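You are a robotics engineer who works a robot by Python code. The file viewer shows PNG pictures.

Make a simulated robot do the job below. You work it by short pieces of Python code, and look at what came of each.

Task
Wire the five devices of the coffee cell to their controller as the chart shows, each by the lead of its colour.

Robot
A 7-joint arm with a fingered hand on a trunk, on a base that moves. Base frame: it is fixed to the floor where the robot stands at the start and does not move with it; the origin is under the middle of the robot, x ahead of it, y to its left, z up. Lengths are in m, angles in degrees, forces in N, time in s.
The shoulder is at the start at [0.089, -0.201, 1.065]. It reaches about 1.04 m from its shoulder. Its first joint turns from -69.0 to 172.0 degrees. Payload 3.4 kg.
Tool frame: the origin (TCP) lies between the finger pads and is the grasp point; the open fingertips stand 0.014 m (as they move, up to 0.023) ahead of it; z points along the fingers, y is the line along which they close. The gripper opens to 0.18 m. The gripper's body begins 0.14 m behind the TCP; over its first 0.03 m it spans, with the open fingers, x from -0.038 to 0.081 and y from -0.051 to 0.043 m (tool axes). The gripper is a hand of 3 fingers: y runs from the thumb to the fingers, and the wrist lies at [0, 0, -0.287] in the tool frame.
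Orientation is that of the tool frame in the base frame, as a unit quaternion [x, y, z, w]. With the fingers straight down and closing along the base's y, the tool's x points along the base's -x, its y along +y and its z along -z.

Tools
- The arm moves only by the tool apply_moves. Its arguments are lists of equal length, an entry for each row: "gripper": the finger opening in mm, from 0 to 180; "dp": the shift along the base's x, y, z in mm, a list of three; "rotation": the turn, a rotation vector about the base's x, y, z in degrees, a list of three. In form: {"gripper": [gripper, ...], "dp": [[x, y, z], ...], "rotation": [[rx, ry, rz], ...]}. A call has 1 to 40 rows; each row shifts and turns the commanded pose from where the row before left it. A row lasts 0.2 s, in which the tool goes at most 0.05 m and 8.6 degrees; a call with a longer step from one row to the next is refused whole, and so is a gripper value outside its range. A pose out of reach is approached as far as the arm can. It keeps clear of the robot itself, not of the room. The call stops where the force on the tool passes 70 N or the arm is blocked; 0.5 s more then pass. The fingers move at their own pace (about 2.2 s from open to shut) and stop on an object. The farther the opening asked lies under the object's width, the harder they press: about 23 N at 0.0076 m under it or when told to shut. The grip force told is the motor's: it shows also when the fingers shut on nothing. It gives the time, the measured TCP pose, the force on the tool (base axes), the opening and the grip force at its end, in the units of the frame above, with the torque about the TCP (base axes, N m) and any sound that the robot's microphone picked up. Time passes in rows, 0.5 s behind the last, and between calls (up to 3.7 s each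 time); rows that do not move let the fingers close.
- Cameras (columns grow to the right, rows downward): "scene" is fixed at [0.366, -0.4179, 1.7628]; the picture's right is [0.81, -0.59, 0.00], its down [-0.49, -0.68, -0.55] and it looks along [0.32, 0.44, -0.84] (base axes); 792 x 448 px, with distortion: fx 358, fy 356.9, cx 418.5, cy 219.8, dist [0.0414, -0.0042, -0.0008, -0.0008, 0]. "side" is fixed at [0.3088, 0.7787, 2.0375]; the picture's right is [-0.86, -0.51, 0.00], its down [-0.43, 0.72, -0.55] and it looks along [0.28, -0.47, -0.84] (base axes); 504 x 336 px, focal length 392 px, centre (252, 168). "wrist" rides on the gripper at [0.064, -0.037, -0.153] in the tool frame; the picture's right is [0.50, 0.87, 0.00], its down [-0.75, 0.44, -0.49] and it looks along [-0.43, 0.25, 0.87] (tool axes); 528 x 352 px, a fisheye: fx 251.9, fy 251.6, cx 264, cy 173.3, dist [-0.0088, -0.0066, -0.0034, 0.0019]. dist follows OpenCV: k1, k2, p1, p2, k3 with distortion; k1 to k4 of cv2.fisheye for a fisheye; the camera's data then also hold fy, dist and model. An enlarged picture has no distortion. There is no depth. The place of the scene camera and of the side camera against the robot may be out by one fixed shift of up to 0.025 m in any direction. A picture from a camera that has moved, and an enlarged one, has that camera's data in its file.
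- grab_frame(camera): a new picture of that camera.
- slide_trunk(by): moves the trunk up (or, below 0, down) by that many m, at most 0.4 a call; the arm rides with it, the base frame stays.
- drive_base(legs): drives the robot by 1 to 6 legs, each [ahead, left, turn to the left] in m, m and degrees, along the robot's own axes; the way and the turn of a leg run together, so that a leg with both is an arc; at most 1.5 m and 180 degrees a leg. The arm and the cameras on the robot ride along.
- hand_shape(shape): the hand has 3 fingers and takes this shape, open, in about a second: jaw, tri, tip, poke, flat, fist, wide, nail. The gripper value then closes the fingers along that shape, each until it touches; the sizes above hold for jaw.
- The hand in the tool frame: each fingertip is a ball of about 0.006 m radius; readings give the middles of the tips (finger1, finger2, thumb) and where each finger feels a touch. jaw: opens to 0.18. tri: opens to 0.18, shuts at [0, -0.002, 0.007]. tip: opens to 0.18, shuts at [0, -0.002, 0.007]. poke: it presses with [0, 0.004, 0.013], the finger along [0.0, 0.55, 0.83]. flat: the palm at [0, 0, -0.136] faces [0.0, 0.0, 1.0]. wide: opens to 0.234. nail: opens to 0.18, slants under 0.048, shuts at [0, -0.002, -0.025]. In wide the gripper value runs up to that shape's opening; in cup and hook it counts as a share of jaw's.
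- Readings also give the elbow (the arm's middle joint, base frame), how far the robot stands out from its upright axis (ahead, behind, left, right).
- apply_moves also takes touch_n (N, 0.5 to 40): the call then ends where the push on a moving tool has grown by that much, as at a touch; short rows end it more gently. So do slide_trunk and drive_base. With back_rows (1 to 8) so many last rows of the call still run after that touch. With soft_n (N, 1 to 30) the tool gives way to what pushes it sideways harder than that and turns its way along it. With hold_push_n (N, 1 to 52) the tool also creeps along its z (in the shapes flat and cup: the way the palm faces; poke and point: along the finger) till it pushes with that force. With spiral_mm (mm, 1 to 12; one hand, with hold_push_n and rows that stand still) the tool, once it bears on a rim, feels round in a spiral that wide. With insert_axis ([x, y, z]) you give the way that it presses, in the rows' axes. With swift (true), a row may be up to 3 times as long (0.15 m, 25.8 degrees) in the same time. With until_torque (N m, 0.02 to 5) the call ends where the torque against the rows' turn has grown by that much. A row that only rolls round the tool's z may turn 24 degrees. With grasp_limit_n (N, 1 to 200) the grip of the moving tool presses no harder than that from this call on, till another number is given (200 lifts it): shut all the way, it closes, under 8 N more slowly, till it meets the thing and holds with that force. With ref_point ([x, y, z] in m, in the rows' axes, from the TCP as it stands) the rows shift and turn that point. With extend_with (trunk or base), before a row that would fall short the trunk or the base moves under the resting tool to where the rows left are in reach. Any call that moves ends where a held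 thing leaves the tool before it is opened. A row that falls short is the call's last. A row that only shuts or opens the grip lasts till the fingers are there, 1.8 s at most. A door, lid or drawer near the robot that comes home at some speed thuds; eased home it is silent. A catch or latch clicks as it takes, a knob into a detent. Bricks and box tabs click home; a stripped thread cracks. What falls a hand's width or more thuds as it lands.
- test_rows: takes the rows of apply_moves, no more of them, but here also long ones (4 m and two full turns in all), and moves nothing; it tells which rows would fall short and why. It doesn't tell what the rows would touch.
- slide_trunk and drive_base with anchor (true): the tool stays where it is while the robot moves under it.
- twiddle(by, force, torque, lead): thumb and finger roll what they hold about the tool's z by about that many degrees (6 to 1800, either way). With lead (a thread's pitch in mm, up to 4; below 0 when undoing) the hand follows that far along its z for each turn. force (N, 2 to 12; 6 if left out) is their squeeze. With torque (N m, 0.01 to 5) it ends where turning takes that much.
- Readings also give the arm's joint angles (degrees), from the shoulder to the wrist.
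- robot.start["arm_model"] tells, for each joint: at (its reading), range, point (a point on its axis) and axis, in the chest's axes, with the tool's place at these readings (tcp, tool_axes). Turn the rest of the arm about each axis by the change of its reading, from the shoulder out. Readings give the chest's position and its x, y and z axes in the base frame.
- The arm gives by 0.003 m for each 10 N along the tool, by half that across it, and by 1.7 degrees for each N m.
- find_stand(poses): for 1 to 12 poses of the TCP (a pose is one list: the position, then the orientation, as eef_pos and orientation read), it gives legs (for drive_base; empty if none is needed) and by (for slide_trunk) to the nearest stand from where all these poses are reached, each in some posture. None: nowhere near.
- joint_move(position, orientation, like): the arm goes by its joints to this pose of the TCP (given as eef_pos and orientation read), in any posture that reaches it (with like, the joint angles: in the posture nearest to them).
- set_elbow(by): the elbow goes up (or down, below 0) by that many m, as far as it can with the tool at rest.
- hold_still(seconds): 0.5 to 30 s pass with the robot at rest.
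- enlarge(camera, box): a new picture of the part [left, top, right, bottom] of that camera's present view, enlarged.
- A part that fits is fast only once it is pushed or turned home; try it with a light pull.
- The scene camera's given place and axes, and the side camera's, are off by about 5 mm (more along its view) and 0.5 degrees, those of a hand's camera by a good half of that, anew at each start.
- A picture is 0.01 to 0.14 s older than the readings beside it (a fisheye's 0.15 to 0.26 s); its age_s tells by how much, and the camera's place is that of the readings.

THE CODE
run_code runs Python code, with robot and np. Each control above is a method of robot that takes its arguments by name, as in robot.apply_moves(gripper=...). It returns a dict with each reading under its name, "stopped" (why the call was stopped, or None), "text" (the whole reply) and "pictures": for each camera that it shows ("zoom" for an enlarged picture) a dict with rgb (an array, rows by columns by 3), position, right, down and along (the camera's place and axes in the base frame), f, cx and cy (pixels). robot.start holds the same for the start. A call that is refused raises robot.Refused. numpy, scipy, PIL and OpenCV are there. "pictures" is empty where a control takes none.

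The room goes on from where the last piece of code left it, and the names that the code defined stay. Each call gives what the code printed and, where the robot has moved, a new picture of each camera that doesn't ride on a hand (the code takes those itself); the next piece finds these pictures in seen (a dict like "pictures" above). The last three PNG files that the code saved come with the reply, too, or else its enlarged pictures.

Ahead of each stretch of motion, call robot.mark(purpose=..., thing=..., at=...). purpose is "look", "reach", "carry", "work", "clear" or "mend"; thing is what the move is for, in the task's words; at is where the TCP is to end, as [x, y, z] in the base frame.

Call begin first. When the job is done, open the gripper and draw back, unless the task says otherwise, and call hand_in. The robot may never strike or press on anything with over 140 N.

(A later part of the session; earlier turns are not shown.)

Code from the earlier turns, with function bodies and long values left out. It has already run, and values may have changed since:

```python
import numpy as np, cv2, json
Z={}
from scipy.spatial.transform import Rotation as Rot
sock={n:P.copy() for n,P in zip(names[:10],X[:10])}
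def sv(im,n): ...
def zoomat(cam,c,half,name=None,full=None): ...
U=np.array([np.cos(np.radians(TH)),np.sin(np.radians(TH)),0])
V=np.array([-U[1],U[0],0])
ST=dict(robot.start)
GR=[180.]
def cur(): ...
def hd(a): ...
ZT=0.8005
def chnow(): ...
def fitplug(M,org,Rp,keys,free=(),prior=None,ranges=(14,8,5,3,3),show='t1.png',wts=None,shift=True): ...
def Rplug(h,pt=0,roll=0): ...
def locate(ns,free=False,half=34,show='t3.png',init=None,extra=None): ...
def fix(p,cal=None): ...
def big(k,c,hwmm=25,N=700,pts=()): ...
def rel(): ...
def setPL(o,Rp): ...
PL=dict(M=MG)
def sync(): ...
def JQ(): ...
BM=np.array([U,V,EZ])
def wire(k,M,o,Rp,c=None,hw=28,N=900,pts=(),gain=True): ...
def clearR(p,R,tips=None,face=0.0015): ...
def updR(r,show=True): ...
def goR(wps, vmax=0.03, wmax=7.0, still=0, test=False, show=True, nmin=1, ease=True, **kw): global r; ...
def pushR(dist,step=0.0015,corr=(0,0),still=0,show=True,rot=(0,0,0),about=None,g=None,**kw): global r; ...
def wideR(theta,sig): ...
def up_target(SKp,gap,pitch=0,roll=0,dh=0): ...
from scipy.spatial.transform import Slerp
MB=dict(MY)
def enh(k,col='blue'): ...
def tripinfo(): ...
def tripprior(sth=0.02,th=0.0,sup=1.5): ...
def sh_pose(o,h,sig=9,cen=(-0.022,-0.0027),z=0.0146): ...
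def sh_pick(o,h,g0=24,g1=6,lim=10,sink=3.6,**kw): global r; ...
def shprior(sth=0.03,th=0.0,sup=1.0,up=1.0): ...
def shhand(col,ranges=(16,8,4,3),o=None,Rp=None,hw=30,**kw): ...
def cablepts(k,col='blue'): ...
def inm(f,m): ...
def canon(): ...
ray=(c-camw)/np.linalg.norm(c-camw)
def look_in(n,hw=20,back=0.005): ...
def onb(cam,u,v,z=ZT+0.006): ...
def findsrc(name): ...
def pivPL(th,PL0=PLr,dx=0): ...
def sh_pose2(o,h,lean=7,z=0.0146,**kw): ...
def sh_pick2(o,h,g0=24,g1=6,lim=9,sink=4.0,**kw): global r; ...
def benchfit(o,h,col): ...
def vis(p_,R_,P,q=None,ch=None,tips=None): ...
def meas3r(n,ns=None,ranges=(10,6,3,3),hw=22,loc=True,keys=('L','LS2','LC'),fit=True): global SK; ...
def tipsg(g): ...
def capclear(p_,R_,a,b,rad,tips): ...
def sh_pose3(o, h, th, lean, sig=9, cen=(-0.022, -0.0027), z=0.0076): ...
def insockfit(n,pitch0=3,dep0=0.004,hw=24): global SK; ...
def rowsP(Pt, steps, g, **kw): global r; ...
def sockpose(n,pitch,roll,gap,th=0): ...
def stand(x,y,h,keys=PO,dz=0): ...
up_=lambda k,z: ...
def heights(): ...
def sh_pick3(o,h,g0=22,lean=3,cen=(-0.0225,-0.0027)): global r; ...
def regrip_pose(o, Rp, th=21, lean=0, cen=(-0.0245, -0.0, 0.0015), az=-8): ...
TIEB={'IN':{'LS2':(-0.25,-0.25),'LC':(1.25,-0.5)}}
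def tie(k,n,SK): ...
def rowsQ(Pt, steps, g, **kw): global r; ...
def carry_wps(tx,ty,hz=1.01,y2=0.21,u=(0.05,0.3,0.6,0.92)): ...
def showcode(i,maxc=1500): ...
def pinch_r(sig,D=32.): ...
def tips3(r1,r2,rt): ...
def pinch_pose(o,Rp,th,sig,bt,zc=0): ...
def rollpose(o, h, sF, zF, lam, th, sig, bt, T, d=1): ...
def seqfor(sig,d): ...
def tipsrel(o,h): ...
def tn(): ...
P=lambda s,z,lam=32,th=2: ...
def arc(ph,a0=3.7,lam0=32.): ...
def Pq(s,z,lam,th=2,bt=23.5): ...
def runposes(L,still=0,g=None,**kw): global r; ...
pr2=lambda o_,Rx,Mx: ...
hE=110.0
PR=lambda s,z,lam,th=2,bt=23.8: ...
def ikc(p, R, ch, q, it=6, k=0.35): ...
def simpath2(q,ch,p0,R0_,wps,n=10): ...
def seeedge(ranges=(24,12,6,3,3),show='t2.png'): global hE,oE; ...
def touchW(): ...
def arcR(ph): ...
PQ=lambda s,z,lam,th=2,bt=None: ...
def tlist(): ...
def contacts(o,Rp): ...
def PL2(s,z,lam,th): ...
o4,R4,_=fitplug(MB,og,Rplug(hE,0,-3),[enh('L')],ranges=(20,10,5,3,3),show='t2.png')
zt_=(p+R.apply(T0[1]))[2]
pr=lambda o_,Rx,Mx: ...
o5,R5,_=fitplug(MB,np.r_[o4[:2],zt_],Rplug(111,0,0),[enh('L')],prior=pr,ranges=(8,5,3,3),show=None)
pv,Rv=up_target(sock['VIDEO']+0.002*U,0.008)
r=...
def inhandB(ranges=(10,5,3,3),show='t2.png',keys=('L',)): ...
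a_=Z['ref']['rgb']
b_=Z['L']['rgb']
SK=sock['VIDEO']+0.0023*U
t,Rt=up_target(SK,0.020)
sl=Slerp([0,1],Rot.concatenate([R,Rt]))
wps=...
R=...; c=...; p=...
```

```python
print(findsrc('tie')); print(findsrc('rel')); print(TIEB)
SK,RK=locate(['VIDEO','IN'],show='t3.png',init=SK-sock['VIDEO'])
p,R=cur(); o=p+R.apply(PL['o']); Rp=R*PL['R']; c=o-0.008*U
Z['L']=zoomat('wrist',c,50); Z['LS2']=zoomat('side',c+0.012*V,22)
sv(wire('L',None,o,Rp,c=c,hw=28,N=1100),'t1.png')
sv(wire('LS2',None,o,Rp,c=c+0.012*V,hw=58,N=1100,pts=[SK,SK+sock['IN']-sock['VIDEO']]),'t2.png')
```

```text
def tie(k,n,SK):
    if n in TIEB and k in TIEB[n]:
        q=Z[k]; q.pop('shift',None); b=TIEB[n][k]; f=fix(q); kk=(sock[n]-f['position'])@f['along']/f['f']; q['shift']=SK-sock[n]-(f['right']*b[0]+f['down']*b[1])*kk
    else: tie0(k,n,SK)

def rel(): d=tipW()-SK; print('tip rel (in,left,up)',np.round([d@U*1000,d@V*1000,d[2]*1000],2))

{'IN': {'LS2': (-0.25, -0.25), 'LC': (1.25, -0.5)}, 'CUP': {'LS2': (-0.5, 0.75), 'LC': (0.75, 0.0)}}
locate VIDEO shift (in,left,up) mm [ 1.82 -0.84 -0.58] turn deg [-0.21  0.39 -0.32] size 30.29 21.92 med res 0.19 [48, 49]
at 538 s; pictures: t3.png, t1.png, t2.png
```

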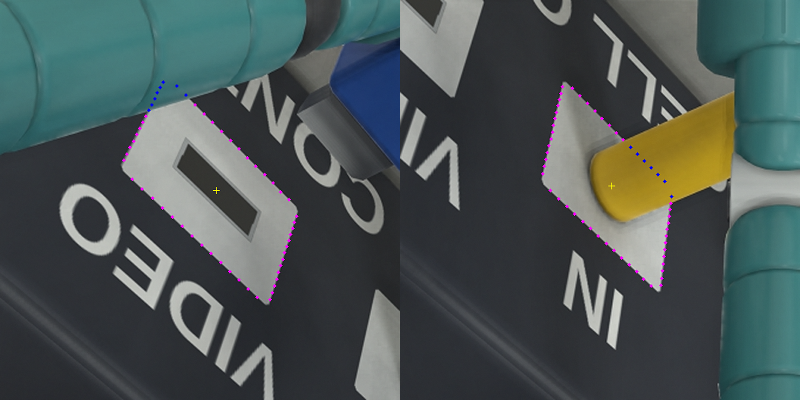

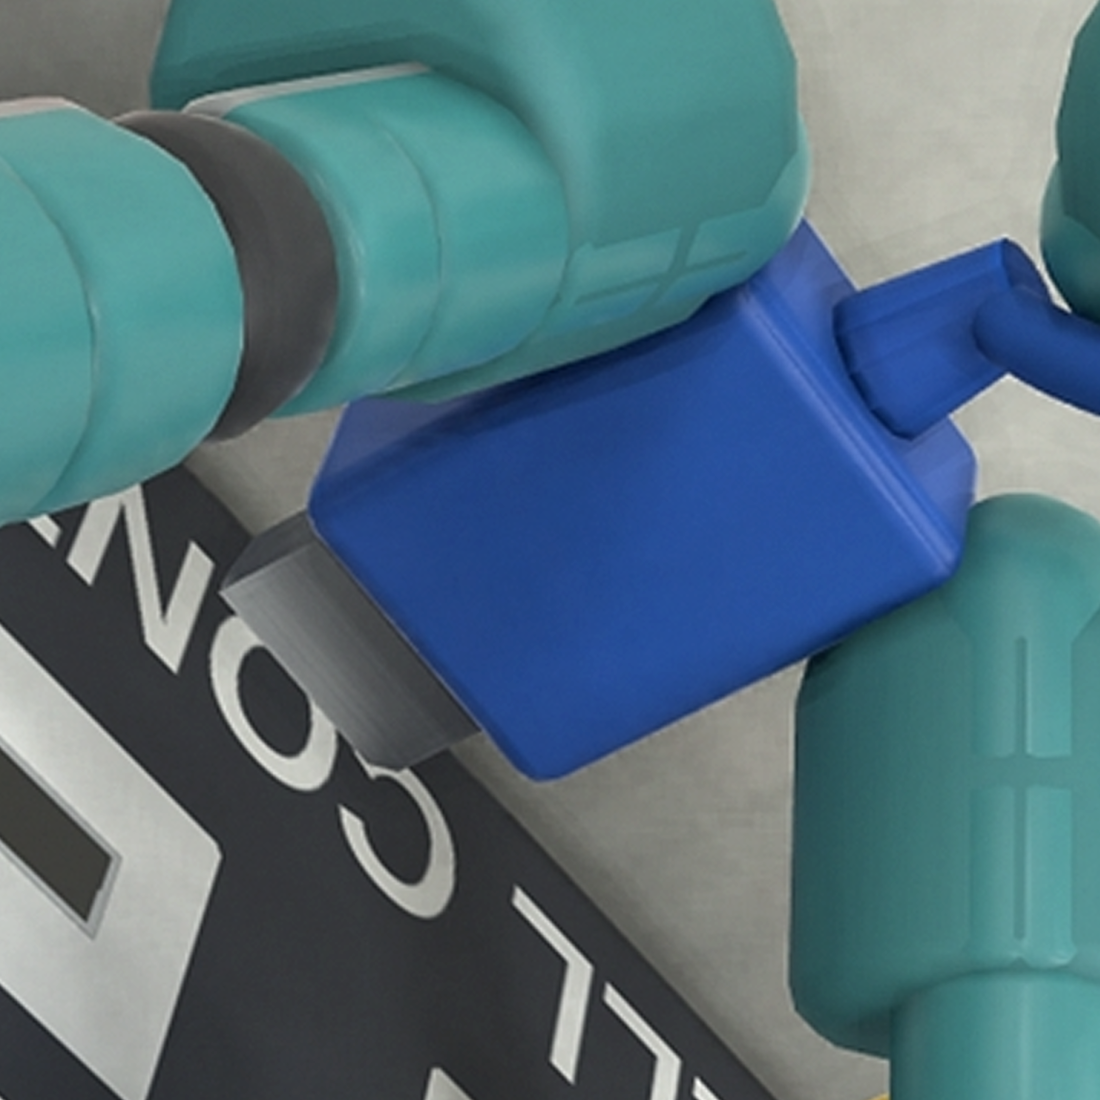

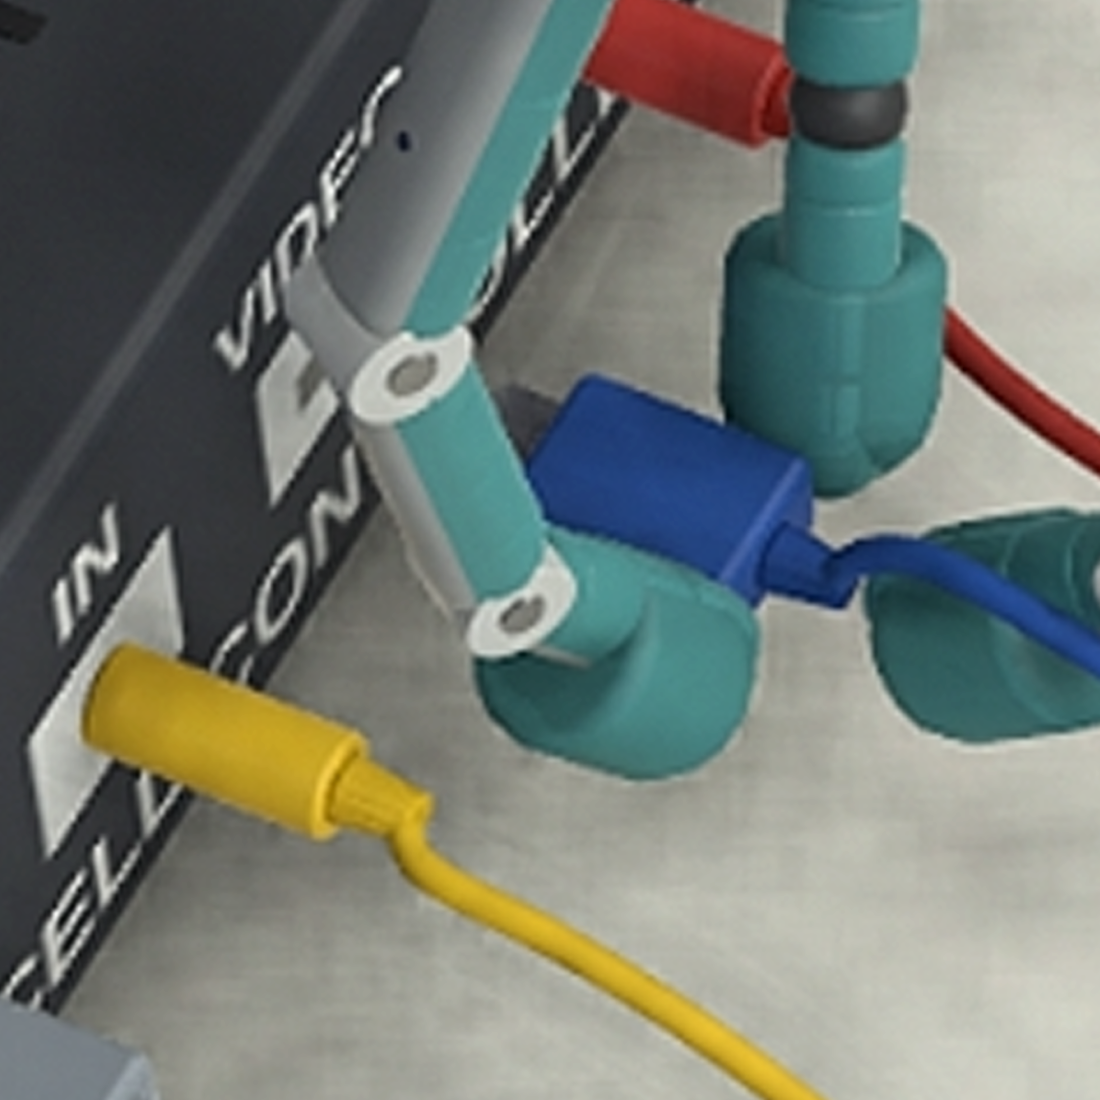

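```python
print(findsrc('tie0'))
def measB(ranges=(14,8,4,3,3),useS=True,show=True,hw=26,useC=False,wy=0.0007,wz=0.0012):
    global SK,RK
    sync(); SK,RK=locate(['VIDEO','IN'],show=None,init=SK-sock['VIDEO']); p,R=cur(); o=p+R.apply(PL['o']); Rp=R*PL['R']; c=o-Rp.apply([0.010,0,0])
    Z['L']=zoomat('wrist',c,52); keys=['L']
    if useS: Z['LS2']=zoomat('side',c+0.012*V,22); tie('LS2','IN',SK+sock['IN']-sock['VIDEO']); keys.append('LS2')
    if useC: Z['LC']=zoomat('scene',c+0.012*V,24); tie('LC','IN',SK+sock['IN']-sock['VIDEO']); keys.append('LC')
    mid=(p+R.apply(np.array(ST['fingertips'])[1:])).mean(0)
    pr=lambda o_,Rx,Mx:[Rx.inv().apply(mid-o_)[1]/wy,Rx.inv().apply(mid-o_)[2]/wz]
    o,Rp,_=fitplug(MB,o,Rp,[enh(k) for k in keys],prior=pr,ranges=ranges,shift=False,show='t2.png' if show else None); setPL(o,Rp); contacts(o,Rp); rel()
    if show: sv(np.hstack([big(k,o-Rp.apply([0.006,0,0]),hw,760,[SK]) for k in keys]),'t1.png')
    return o,Rp
Rn=Rot.from_euler('y',6,degrees=True); pm_=np.array([-0.0262,0,0]); PL['o']=PL['o']+PL['R'].apply(pm_)-(PL['R']*Rn).apply(pm_); PL['R']=PL['R']*Rn
o,Rp=measB()
```

```text
None
sync: moved [-0.  -0.1 -0. ] deg 0.01
locate VIDEO shift (in,left,up) mm [ 1.87 -0.91 -0.62] turn deg [-0.1   0.33 -0.26] size 30.2 21.92 med res 0.22 [48, 49]
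front [0.8597 0.1036 0.8378] heading 5.8 pitch -0.0 width axis rise -1.0 pts [93, 20] med res 0.66 offs mm [[0.0, 0.0]] {}
tool: front [-30.2616 -15.0157  11.0571] theta 174.6 skew -27.3 | tips behind front [45.7 26.8 26.8] tips above axis [-2.6 -2.2 -1.3]
tips in plug frame [[-45.7, -0.7, 2.6], [-26.8, 16.2, 2.9], [-26.8, -14.9, 0.7]]
touches [None, [-27.5, 10.3, 3.0], [-26.7, -10.4, 0.6]]
plug ZYX [ 5.8  0.  -1. ] lowest 31.1
tip rel (in,left,up) [-17.82   3.42  -2.02]
at 538 s; pictures: t2.png, t1.png
```

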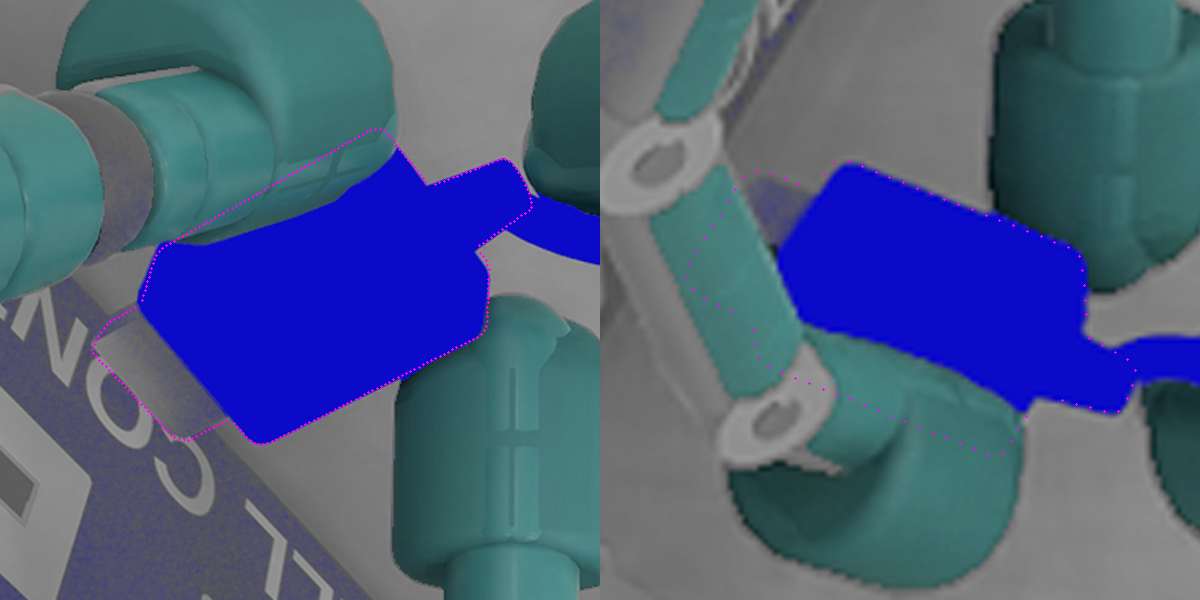

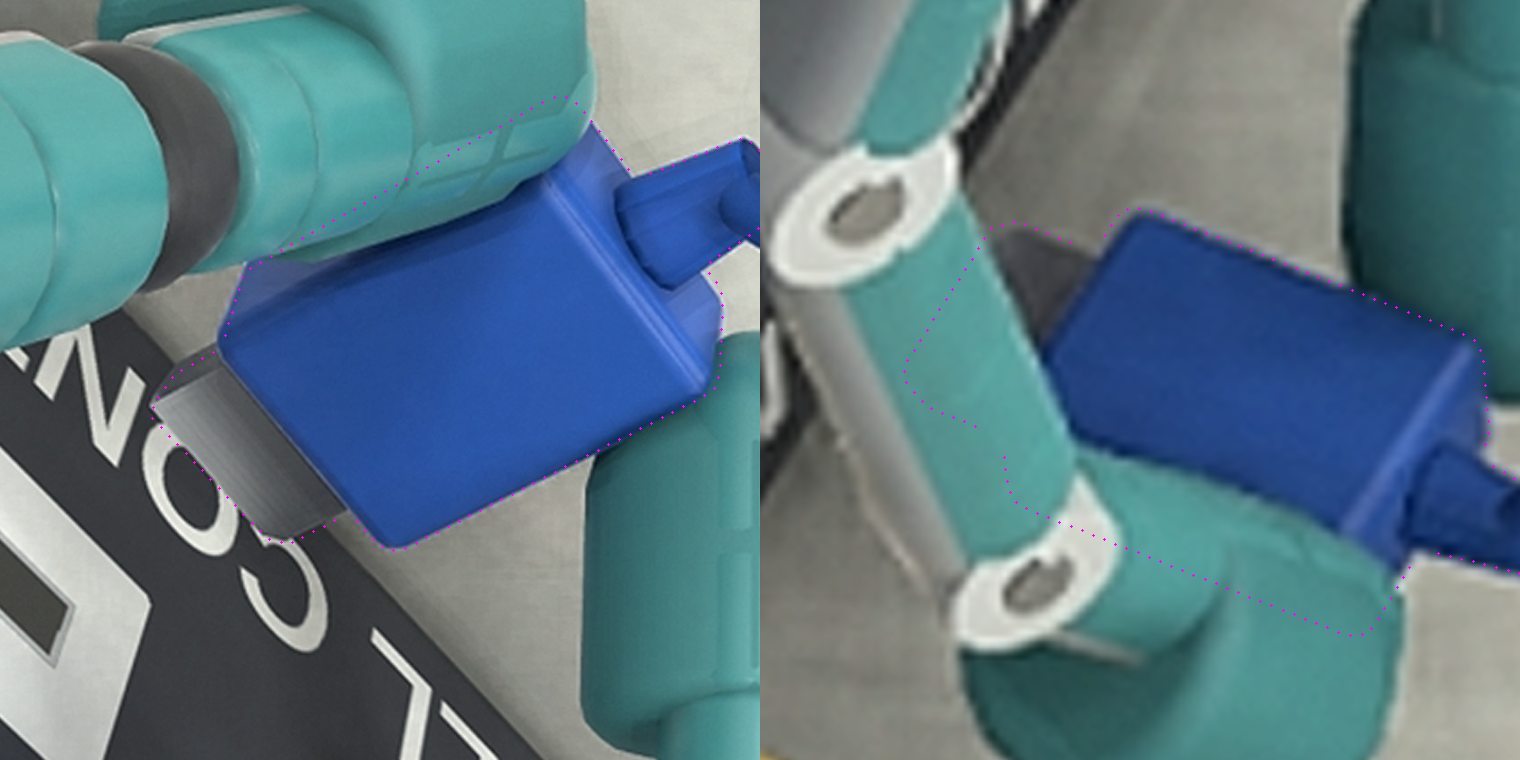

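```python
t,Rt=up_target(SK,0.0035,pitch=0.3,roll=0); p,R=cur(); print(BM@(t-p)*1000,np.degrees((Rt*R.inv()).as_rotvec()))
ts,Rs_=up_target(SK,-0.0088); print('at the seat',clearR(ts,Rs_))
for n in ('IN','OUT'): print(n,capclear(ts,Rs_,SK+sock[n]-sock['VIDEO'],SK+sock[n]-sock['VIDEO']-0.042*U,0.006,ST['fingertips']))
robot.mark(purpose='work',thing='push the blue plug into the VIDEO socket',at=[float(x) for x in ts])
goR([(t-0.006*U,Rt,None),(t,Rt,None)],vmax=0.004,still=4)
o,Rp=measB(ranges=(8,4,3,3))
```

```text
[14.285  -3.985   1.7512] [ 0.9965 -0.2269  0.5726]
at the seat {'CTRL': (1.7, 1), 'table': 43.5, 'palm': 183.8, 'wrist': 202.0}
IN (18.1, 1)
OUT (12.5, 2)
stopped: None
clock: 540.4
eef_pos: [0.8401, 0.0971, 0.8484]
ft_force: [-0.1, 0.6, -0.3]
mean force: [-0.08, -0.03, -0.03]
moment: [0.01, 0.0, 0.03]
opening: 0.0208
grasp_force: 3.8
fingertips: [[0.0102, 0.0054, 0.0046], [-0.0142, 0.0117, 0.0073], [0.0001, -0.016, 0.0069]]
touch: [-, [-0.0107, 0.0067, 0.0069], [-0.0021, -0.0122, 0.0073]]
joint angles: [49.4, 94.7, -75.8, 67.8, -75.9, 58.6, 107.5]
elbow: [0.6318, -0.2073, 1.2743]
robot x, y, heading: [0.0452, -0.1415, 80.2]
B over bench 0.337 A 0.337
sync: moved [ 1.2 -1.1 -0.9] deg 0.25
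locate VIDEO shift (in,left,up) mm [ 2.87 -0.8  -1.18] turn deg [-0.23  0.36 -0.24] size 30.26 21.91 med res 0.19 [38, 34]
front [0.8755 0.1013 0.8392] heading 6.7 pitch -0.3 width axis rise 0.7 pts [80, 20] med res 0.59 offs mm [[0.0, 0.0]] {}
tool: front [-30.3282 -14.9082  11.2548] theta 174.3 skew -27.0 | tips behind front [45.7 26.7 26.9] tips above axis [-2.6 -2.3 -1.3]
tips in plug frame [[-45.7, -0.6, 2.6], [-26.7, 16.2, 2.8], [-26.9, -14.9, 0.9]]
touches [None, [-27.6, 10.1, 2.7], [-26.6, -10.5, 0.8]]
plug ZYX [6.7 0.3 0.7] lowest 32.6
tip rel (in,left,up) [-3.37 -0.54 -0.08]
at 541 s; pictures: scene, side, t2.png, t1.png
```

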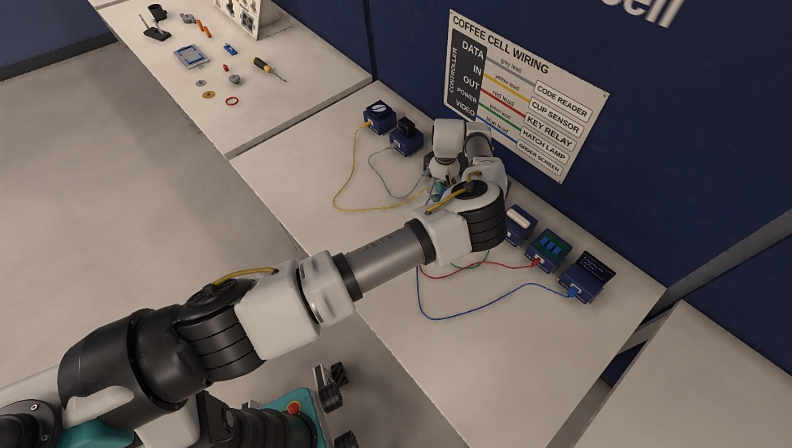

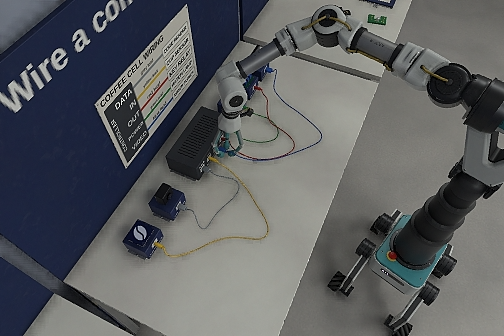

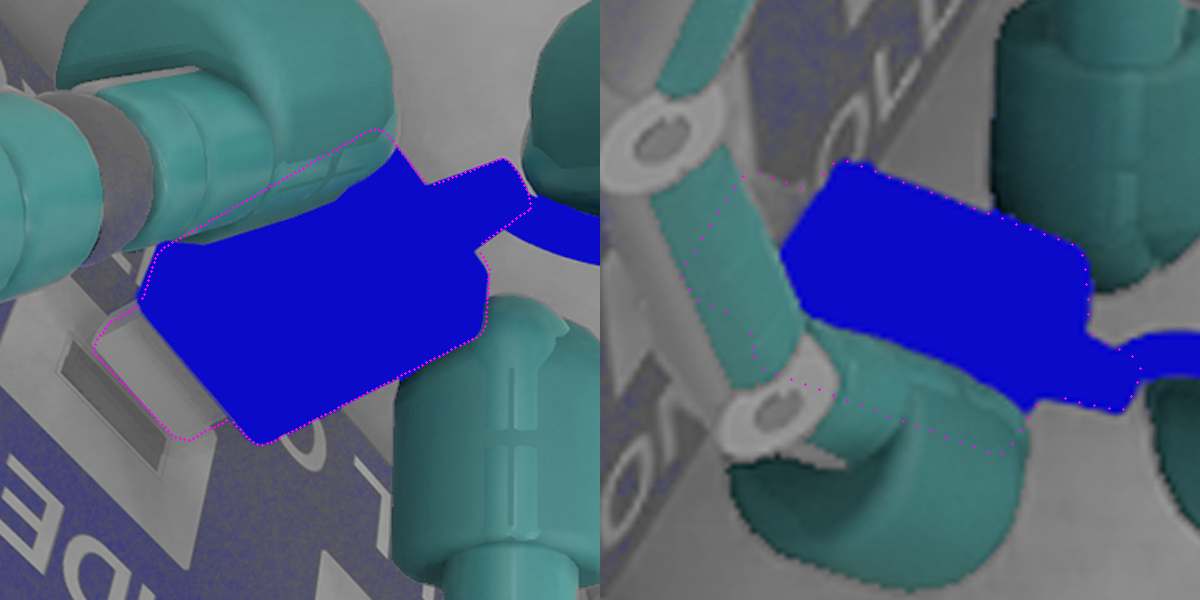

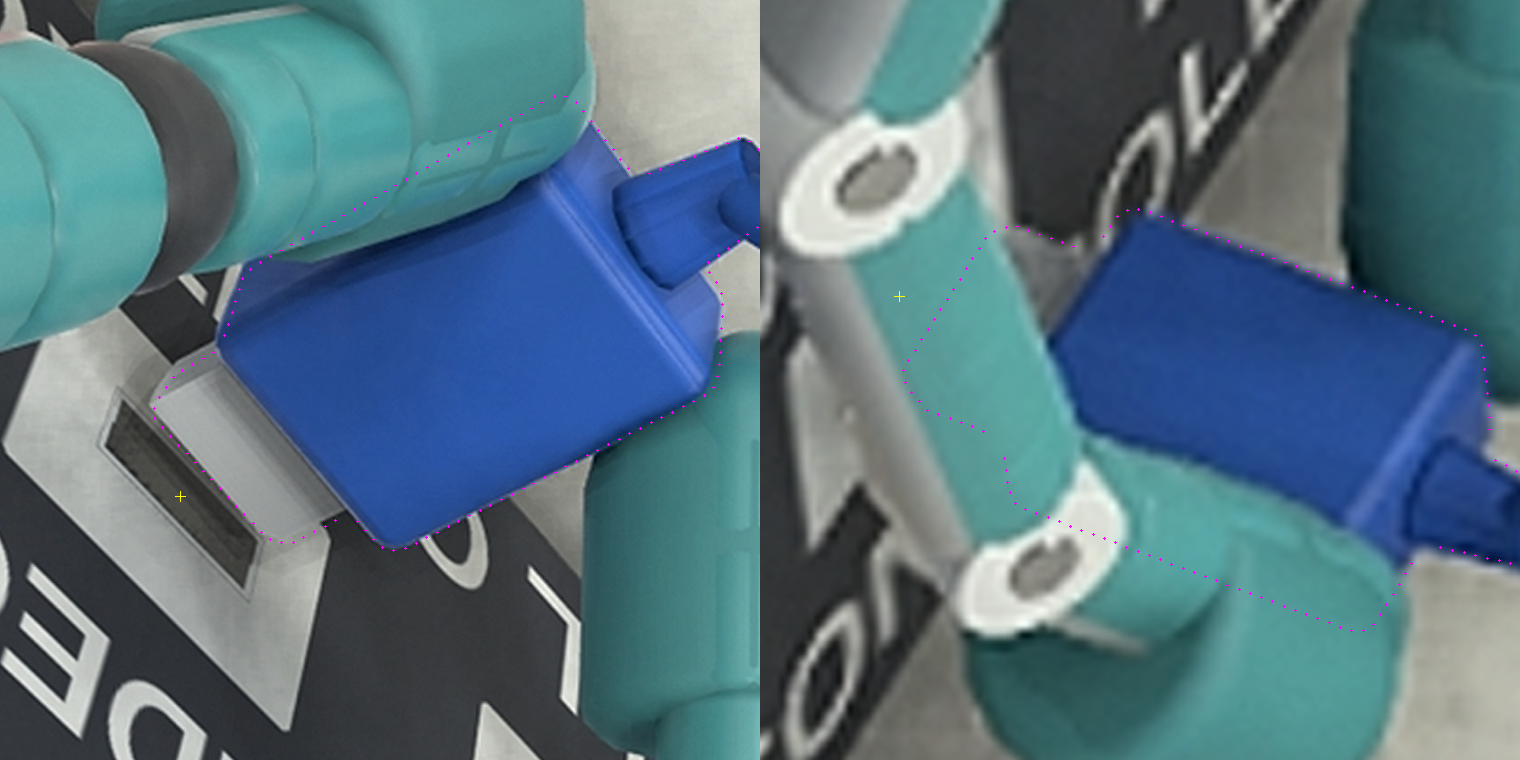

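```python
pushR(0.0100,step=0.0011,corr=(0.55,-0.1),touch_n=2.2)
o,Rp=measB(ranges=(8,4,3,3)); print(clearR(*cur()))
```

```text
stopped: stopped in row 8: the force on the tool changed by as much as was asked; the commanded pose now lies on the row's line, as far along as the tool got
clock: 542.7
eef_pos: [0.8447, 0.0981, 0.8489]
ft_force: [-1.1, 0.1, 0.1]
moment: [0.02, -0.03, -0.01]
opening: 0.0208
grasp_force: 2.8
fingertips: [[0.0102, 0.0054, 0.0046], [-0.0134, 0.0108, 0.0073], [0.0001, -0.016, 0.0069]]
touch: [-, [-0.0109, 0.0069, 0.0068], [-0.002, -0.0119, 0.0069]]
joint angles: [49.4, 94.2, -75.6, 66.4, -75.7, 59.0, 106.6]
elbow: [0.6334, -0.2052, 1.2754]
robot x, y, heading: [0.0452, -0.1416, 80.2]
B over bench 0.337 A 0.337
F(in,left,up) [-1.1  0.2  0.1] M [ 0.02 -0.03 -0.01]
sync: moved [ 0.8 -0.9 -0.2] deg 0.25
locate VIDEO shift (in,left,up) mm [ 1.87 -0.38 -0.54] turn deg [-0.33  0.23 -0.25] size 30.22 21.91 med res 0.24 [35, 31]
front [0.8786 0.1031 0.8404] heading 9.1 pitch -2.5 width axis rise 4.0 pts [77, 17] med res 0.42 offs mm [[0.0, 0.0]] {}
tool: front [-29.7493 -13.7855  11.2246] theta 171.6 skew -24.7 | tips behind front [44.8 25.5 26.5] tips above axis [-0.7 -1.5  0.1]
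tips in plug frame [[-44.8, 0.5, 0.7], [-25.5, 15.4, 0.7], [-26.5, -14.6, 0.6]]
touches [None, [-26.2, 10.8, 1.1], [-26.3, -10.0, 0.7]]
plug ZYX [9.1 2.5 4. ] lowest 33.5
tip rel (in,left,up) [0.89 0.84 0.18]
{'CTRL': (9.2, 1), 'table': 44.3, 'palm': 184.4, 'wrist': 202.7}
at 543 s; pictures: scene, side, t2.png, t1.png
```

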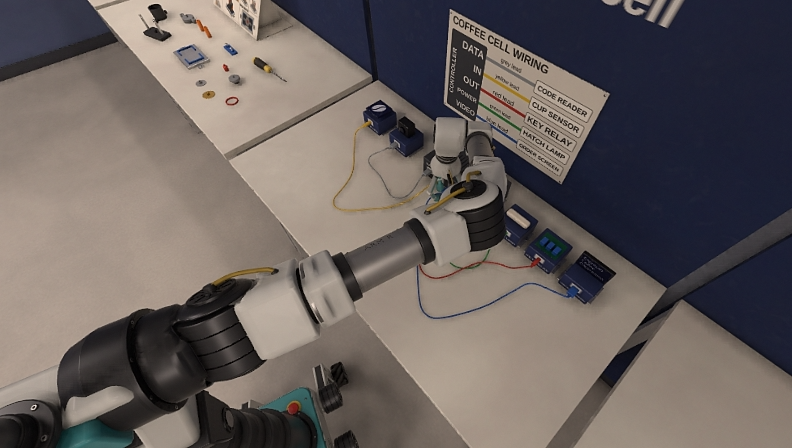

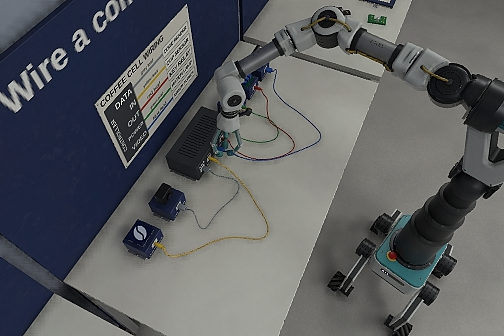

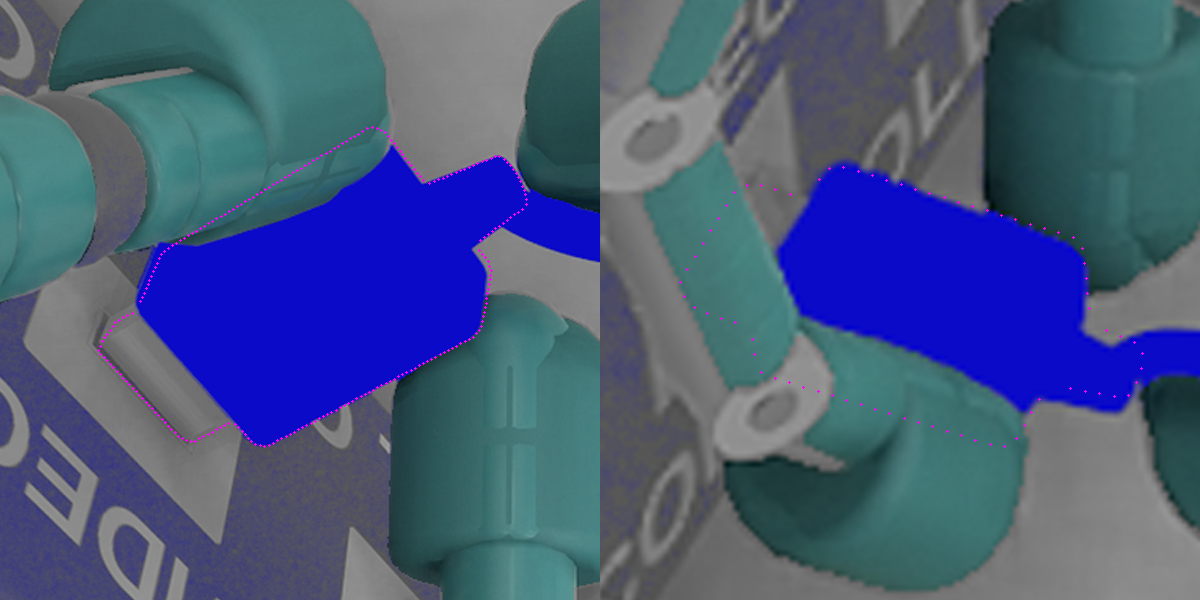

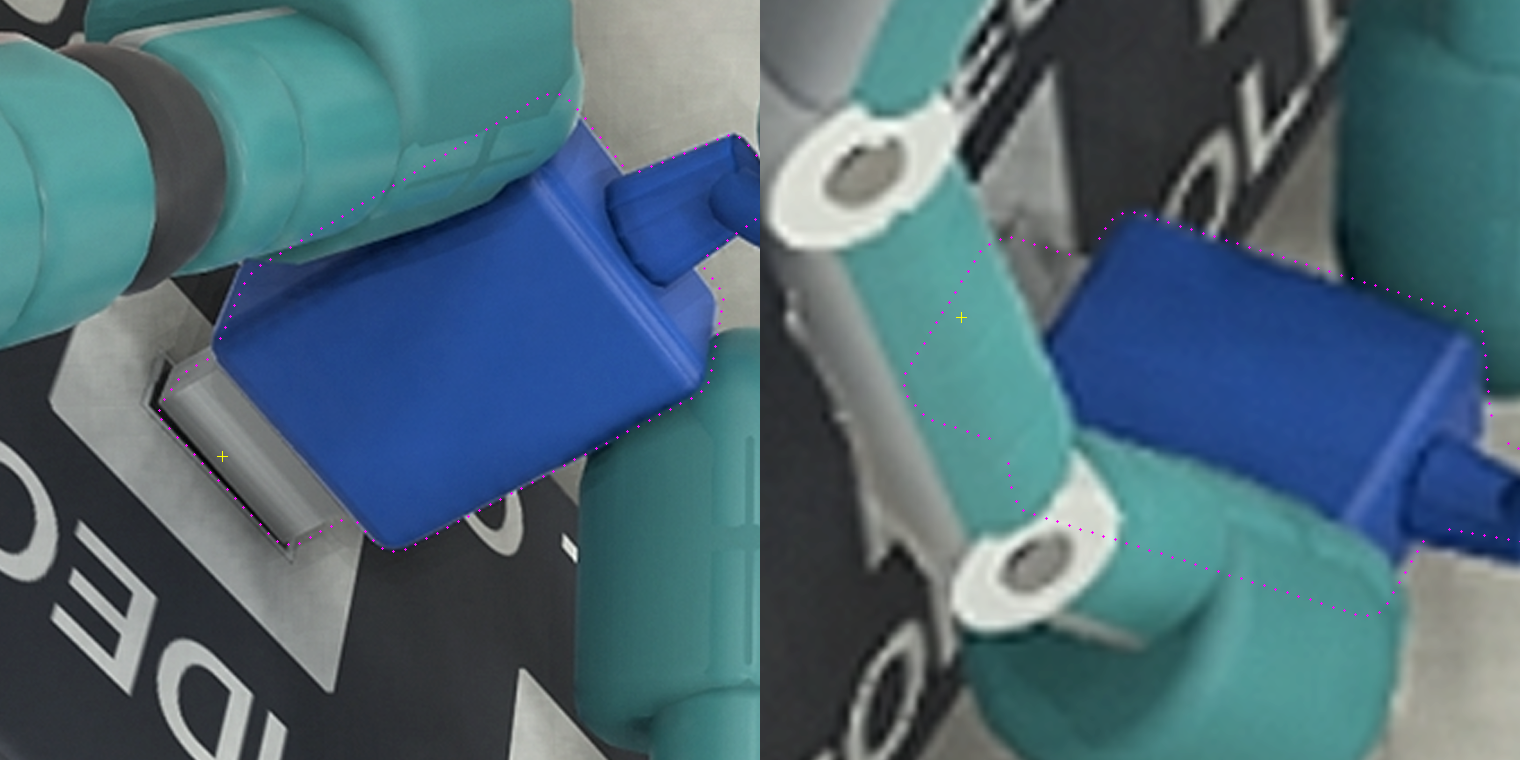

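```python
Z['M']=zoomat('wrist',SK-0.002*U,20); im=Z['M']['rgb']; 
g=cv2.resize(im,None,fx=2.6,fy=2.6,interpolation=cv2.INTER_CUBIC); sv(np.clip((g.astype(float)-30)*1.35,0,255).astype(np.uint8),'t1.png'); print(im.shape)
Z['M2']=zoomat('side',SK-0.006*U,9); g=cv2.resize(Z['M2']['rgb'],None,fx=1.8,fy=1.8,interpolation=cv2.INTER_CUBIC); sv(g,'t2.png')
# refit with the earlier in-hand turn as the start
p,R=cur(); Rp0=R*(wideR(5.6,153)); print(Rp0.as_euler('ZYX',degrees=True))
pr=lambda o_,Rx,Mx:list((Rx*Rp0.inv()).as_rotvec()/0.01)
o,Rp,_=fitplug(MB,o,Rp0,[enh('L'),enh('LS2')],prior=pr,ranges=(6,4,3,3),shift=False,show='t3.png'); setPL(o,Rp); contacts(o,Rp); rel()
```

```text
(528, 528, 3)
[6.8757 0.6875 4.9116]
front [0.8786 0.1031 0.8404] heading 9.1 pitch -2.4 width axis rise 5.1 pts [75, 17] med res 0.43 offs mm [[0.0, -0.0]] {}
tool: front [-29.7973 -13.7583  11.2827] theta 171.7 skew -24.7 | tips behind front [44.8 25.5 26.5] tips above axis [-0.9 -1.6 -0. ]
tips in plug frame [[-44.8, 0.5, 0.8], [-25.5, 15.4, 0.6], [-26.5, -14.6, 1.0]]
touches [None, [-26.2, 10.8, 1.0], [-26.3, -10.0, 1.0]]
plug ZYX [9.1 2.4 5.1] lowest 33.2
tip rel (in,left,up) [0.93 0.89 0.14]
at 543 s; pictures: t1.png, t2.png, t3.png
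```

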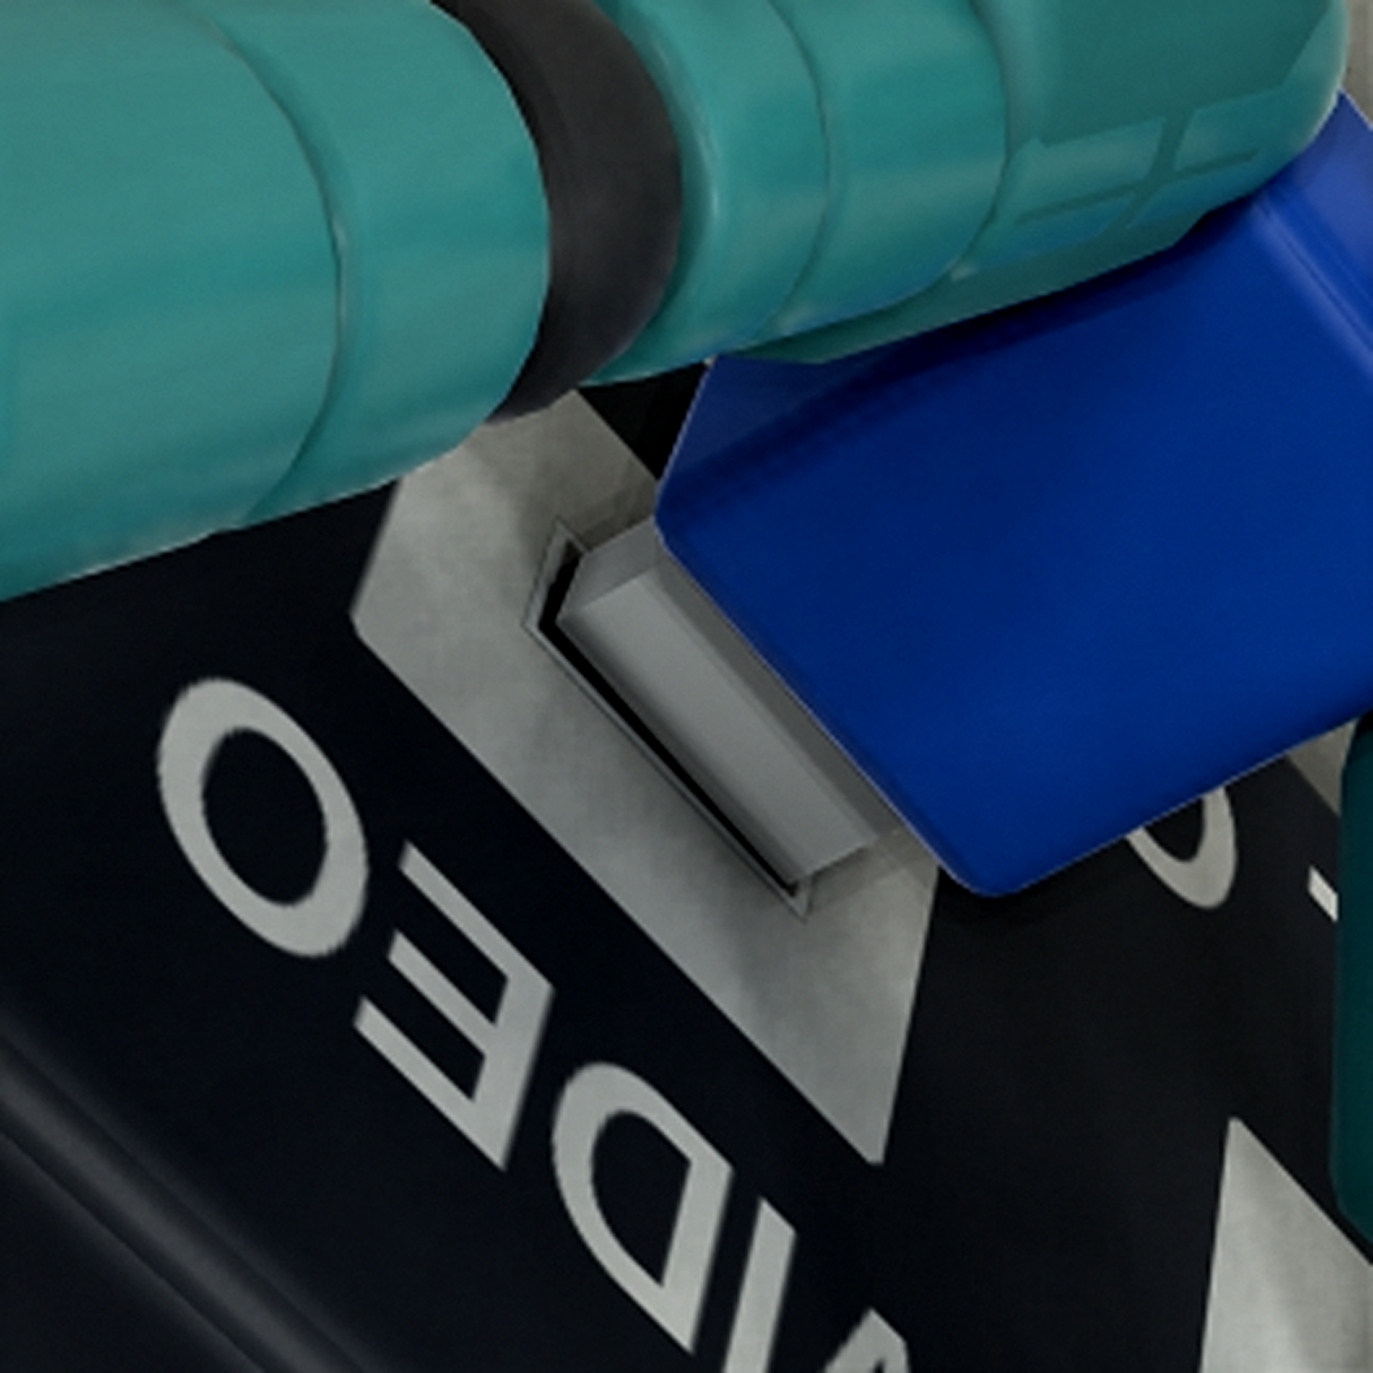

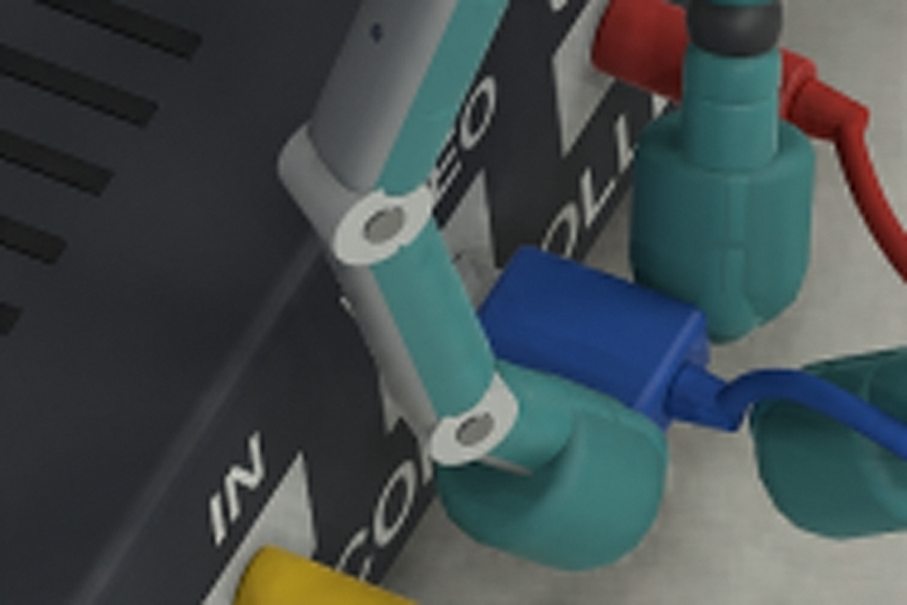

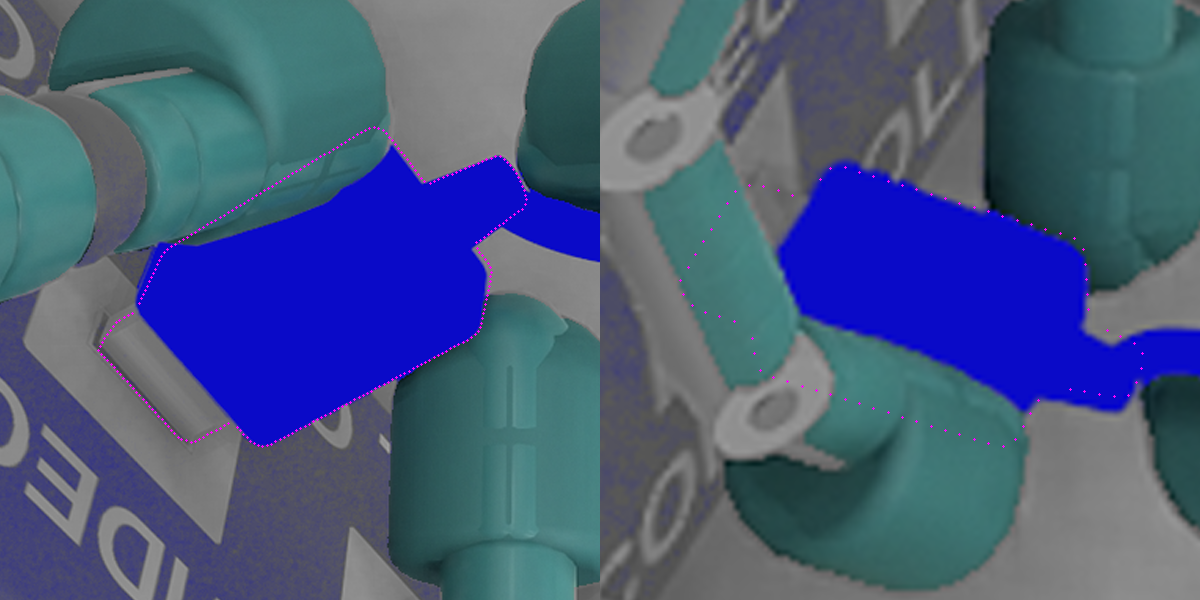

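```python
f=fix(Z['M'])
def onface(u,v,d=0):
    p0,dv=ray(f,(u+0.5)/2.6-0.5,(v+0.5)/2.6-0.5); P_=p0+dv*((SK+d*U-p0)@U)/(dv@U); return (BM@(P_-SK)*1000)[1:].round(2)
for nm,uv in dict(inTR=(539,626),inBR=(569,540),inTL=(797,897),outTR=(524,625),outBR=(558,517),outTL=(806,921),tTR=(556,622),tBR=(580,556),tTL=(802,880)).items(): print(nm,onface(*uv))
x0,y0=480,480; cr=Z['M']['rgb'][int(y0/2.6):int(960/2.6),int(x0/2.6):int(960/2.6)]
g=cv2.resize(cr,None,fx=6,fy=6,interpolation=cv2.INTER_CUBIC); sv(np.clip((g.astype(float)-40)*1.9,0,255).astype(np.uint8),'t1.png'); print(int(x0/2.6))
```

```text
inTR [-7.28  2.26]
inBR [-7.14 -3.3 ]
inTL [8.03 2.11]
outTR [-7.94  2.94]
outBR [-7.94 -3.83]
outTL [8.75 2.8 ]
tTR [-6.6   1.23]
tBR [-6.44 -3.1 ]
tTL [8.09 1.04]
184
at 543 s; pictures: t1.png
```

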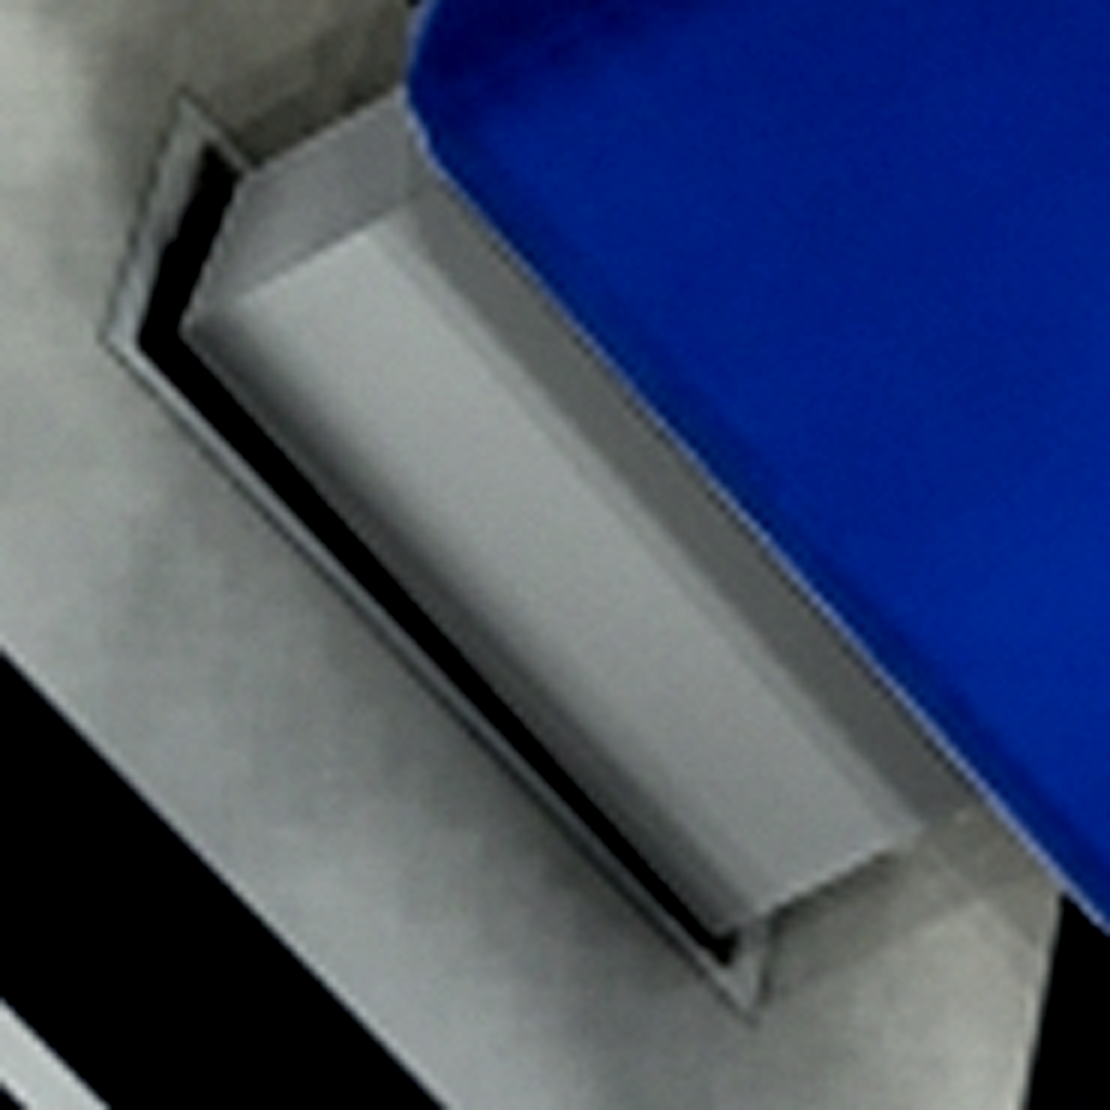

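```python
print(findsrc('_parts')); print(findsrc('parts'))
MBs=dict(MB,lp=2.2)
def measIn(ranges=(8,4,3,3),start=None,hw=26,show=True,new=True):
    global SK,RK
    if new: sync(); SK,RK=locate(['VIDEO','IN'],show=None,init=SK-sock['VIDEO'])
    p,R=cur(); o=p+R.apply(PL['o']); Rp=R*PL['R'] if start is None else start; c=o-Rp.apply([0.010,0,0])
    Z['L']=zoomat('wrist',c,52); Z['LS2']=zoomat('side',c+0.012*V,22); tie('LS2','IN',SK+sock['IN']-sock['VIDEO'])
    pr=lambda o_,Rx,Mx:[Rx.inv().apply(SK-o_)[1]/0.0004,Rx.inv().apply(SK-o_)[2]/0.0004]
    o,Rp,_=fitplug(MBs,o,Rp,[enh('L'),enh('LS2')],prior=pr,ranges=ranges,shift=False,show='t2.png' if show else None); setPL(o,Rp); contacts(o,Rp); rel(); print('body gap %.1f'%((SK-o)@U*1000))
    if show: sv(np.hstack([wire(k,None,o,Rp,c=o-Rp.apply([0.010,0,0]),hw=hw+6,N=760) for k in ('L','LS2')]),'t1.png')
    return o,Rp
o,Rp=measIn(start=Rplug(6.7,-0.3,0.7),new=False)
```

```text
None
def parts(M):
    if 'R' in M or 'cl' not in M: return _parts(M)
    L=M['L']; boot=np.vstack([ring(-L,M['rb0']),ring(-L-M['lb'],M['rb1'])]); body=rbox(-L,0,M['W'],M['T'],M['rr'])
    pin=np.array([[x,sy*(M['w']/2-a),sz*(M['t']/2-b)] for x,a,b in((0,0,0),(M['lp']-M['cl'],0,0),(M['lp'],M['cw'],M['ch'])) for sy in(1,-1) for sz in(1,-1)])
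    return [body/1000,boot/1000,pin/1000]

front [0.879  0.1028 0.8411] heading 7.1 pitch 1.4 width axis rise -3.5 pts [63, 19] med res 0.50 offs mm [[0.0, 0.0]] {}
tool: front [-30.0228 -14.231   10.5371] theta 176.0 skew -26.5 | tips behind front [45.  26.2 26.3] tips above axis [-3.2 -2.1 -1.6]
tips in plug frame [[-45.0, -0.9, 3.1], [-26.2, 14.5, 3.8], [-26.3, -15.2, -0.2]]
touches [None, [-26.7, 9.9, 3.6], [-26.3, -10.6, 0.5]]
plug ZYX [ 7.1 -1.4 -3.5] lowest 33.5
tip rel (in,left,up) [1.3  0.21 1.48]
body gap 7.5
at 543 s; pictures: t2.png, t1.png
```

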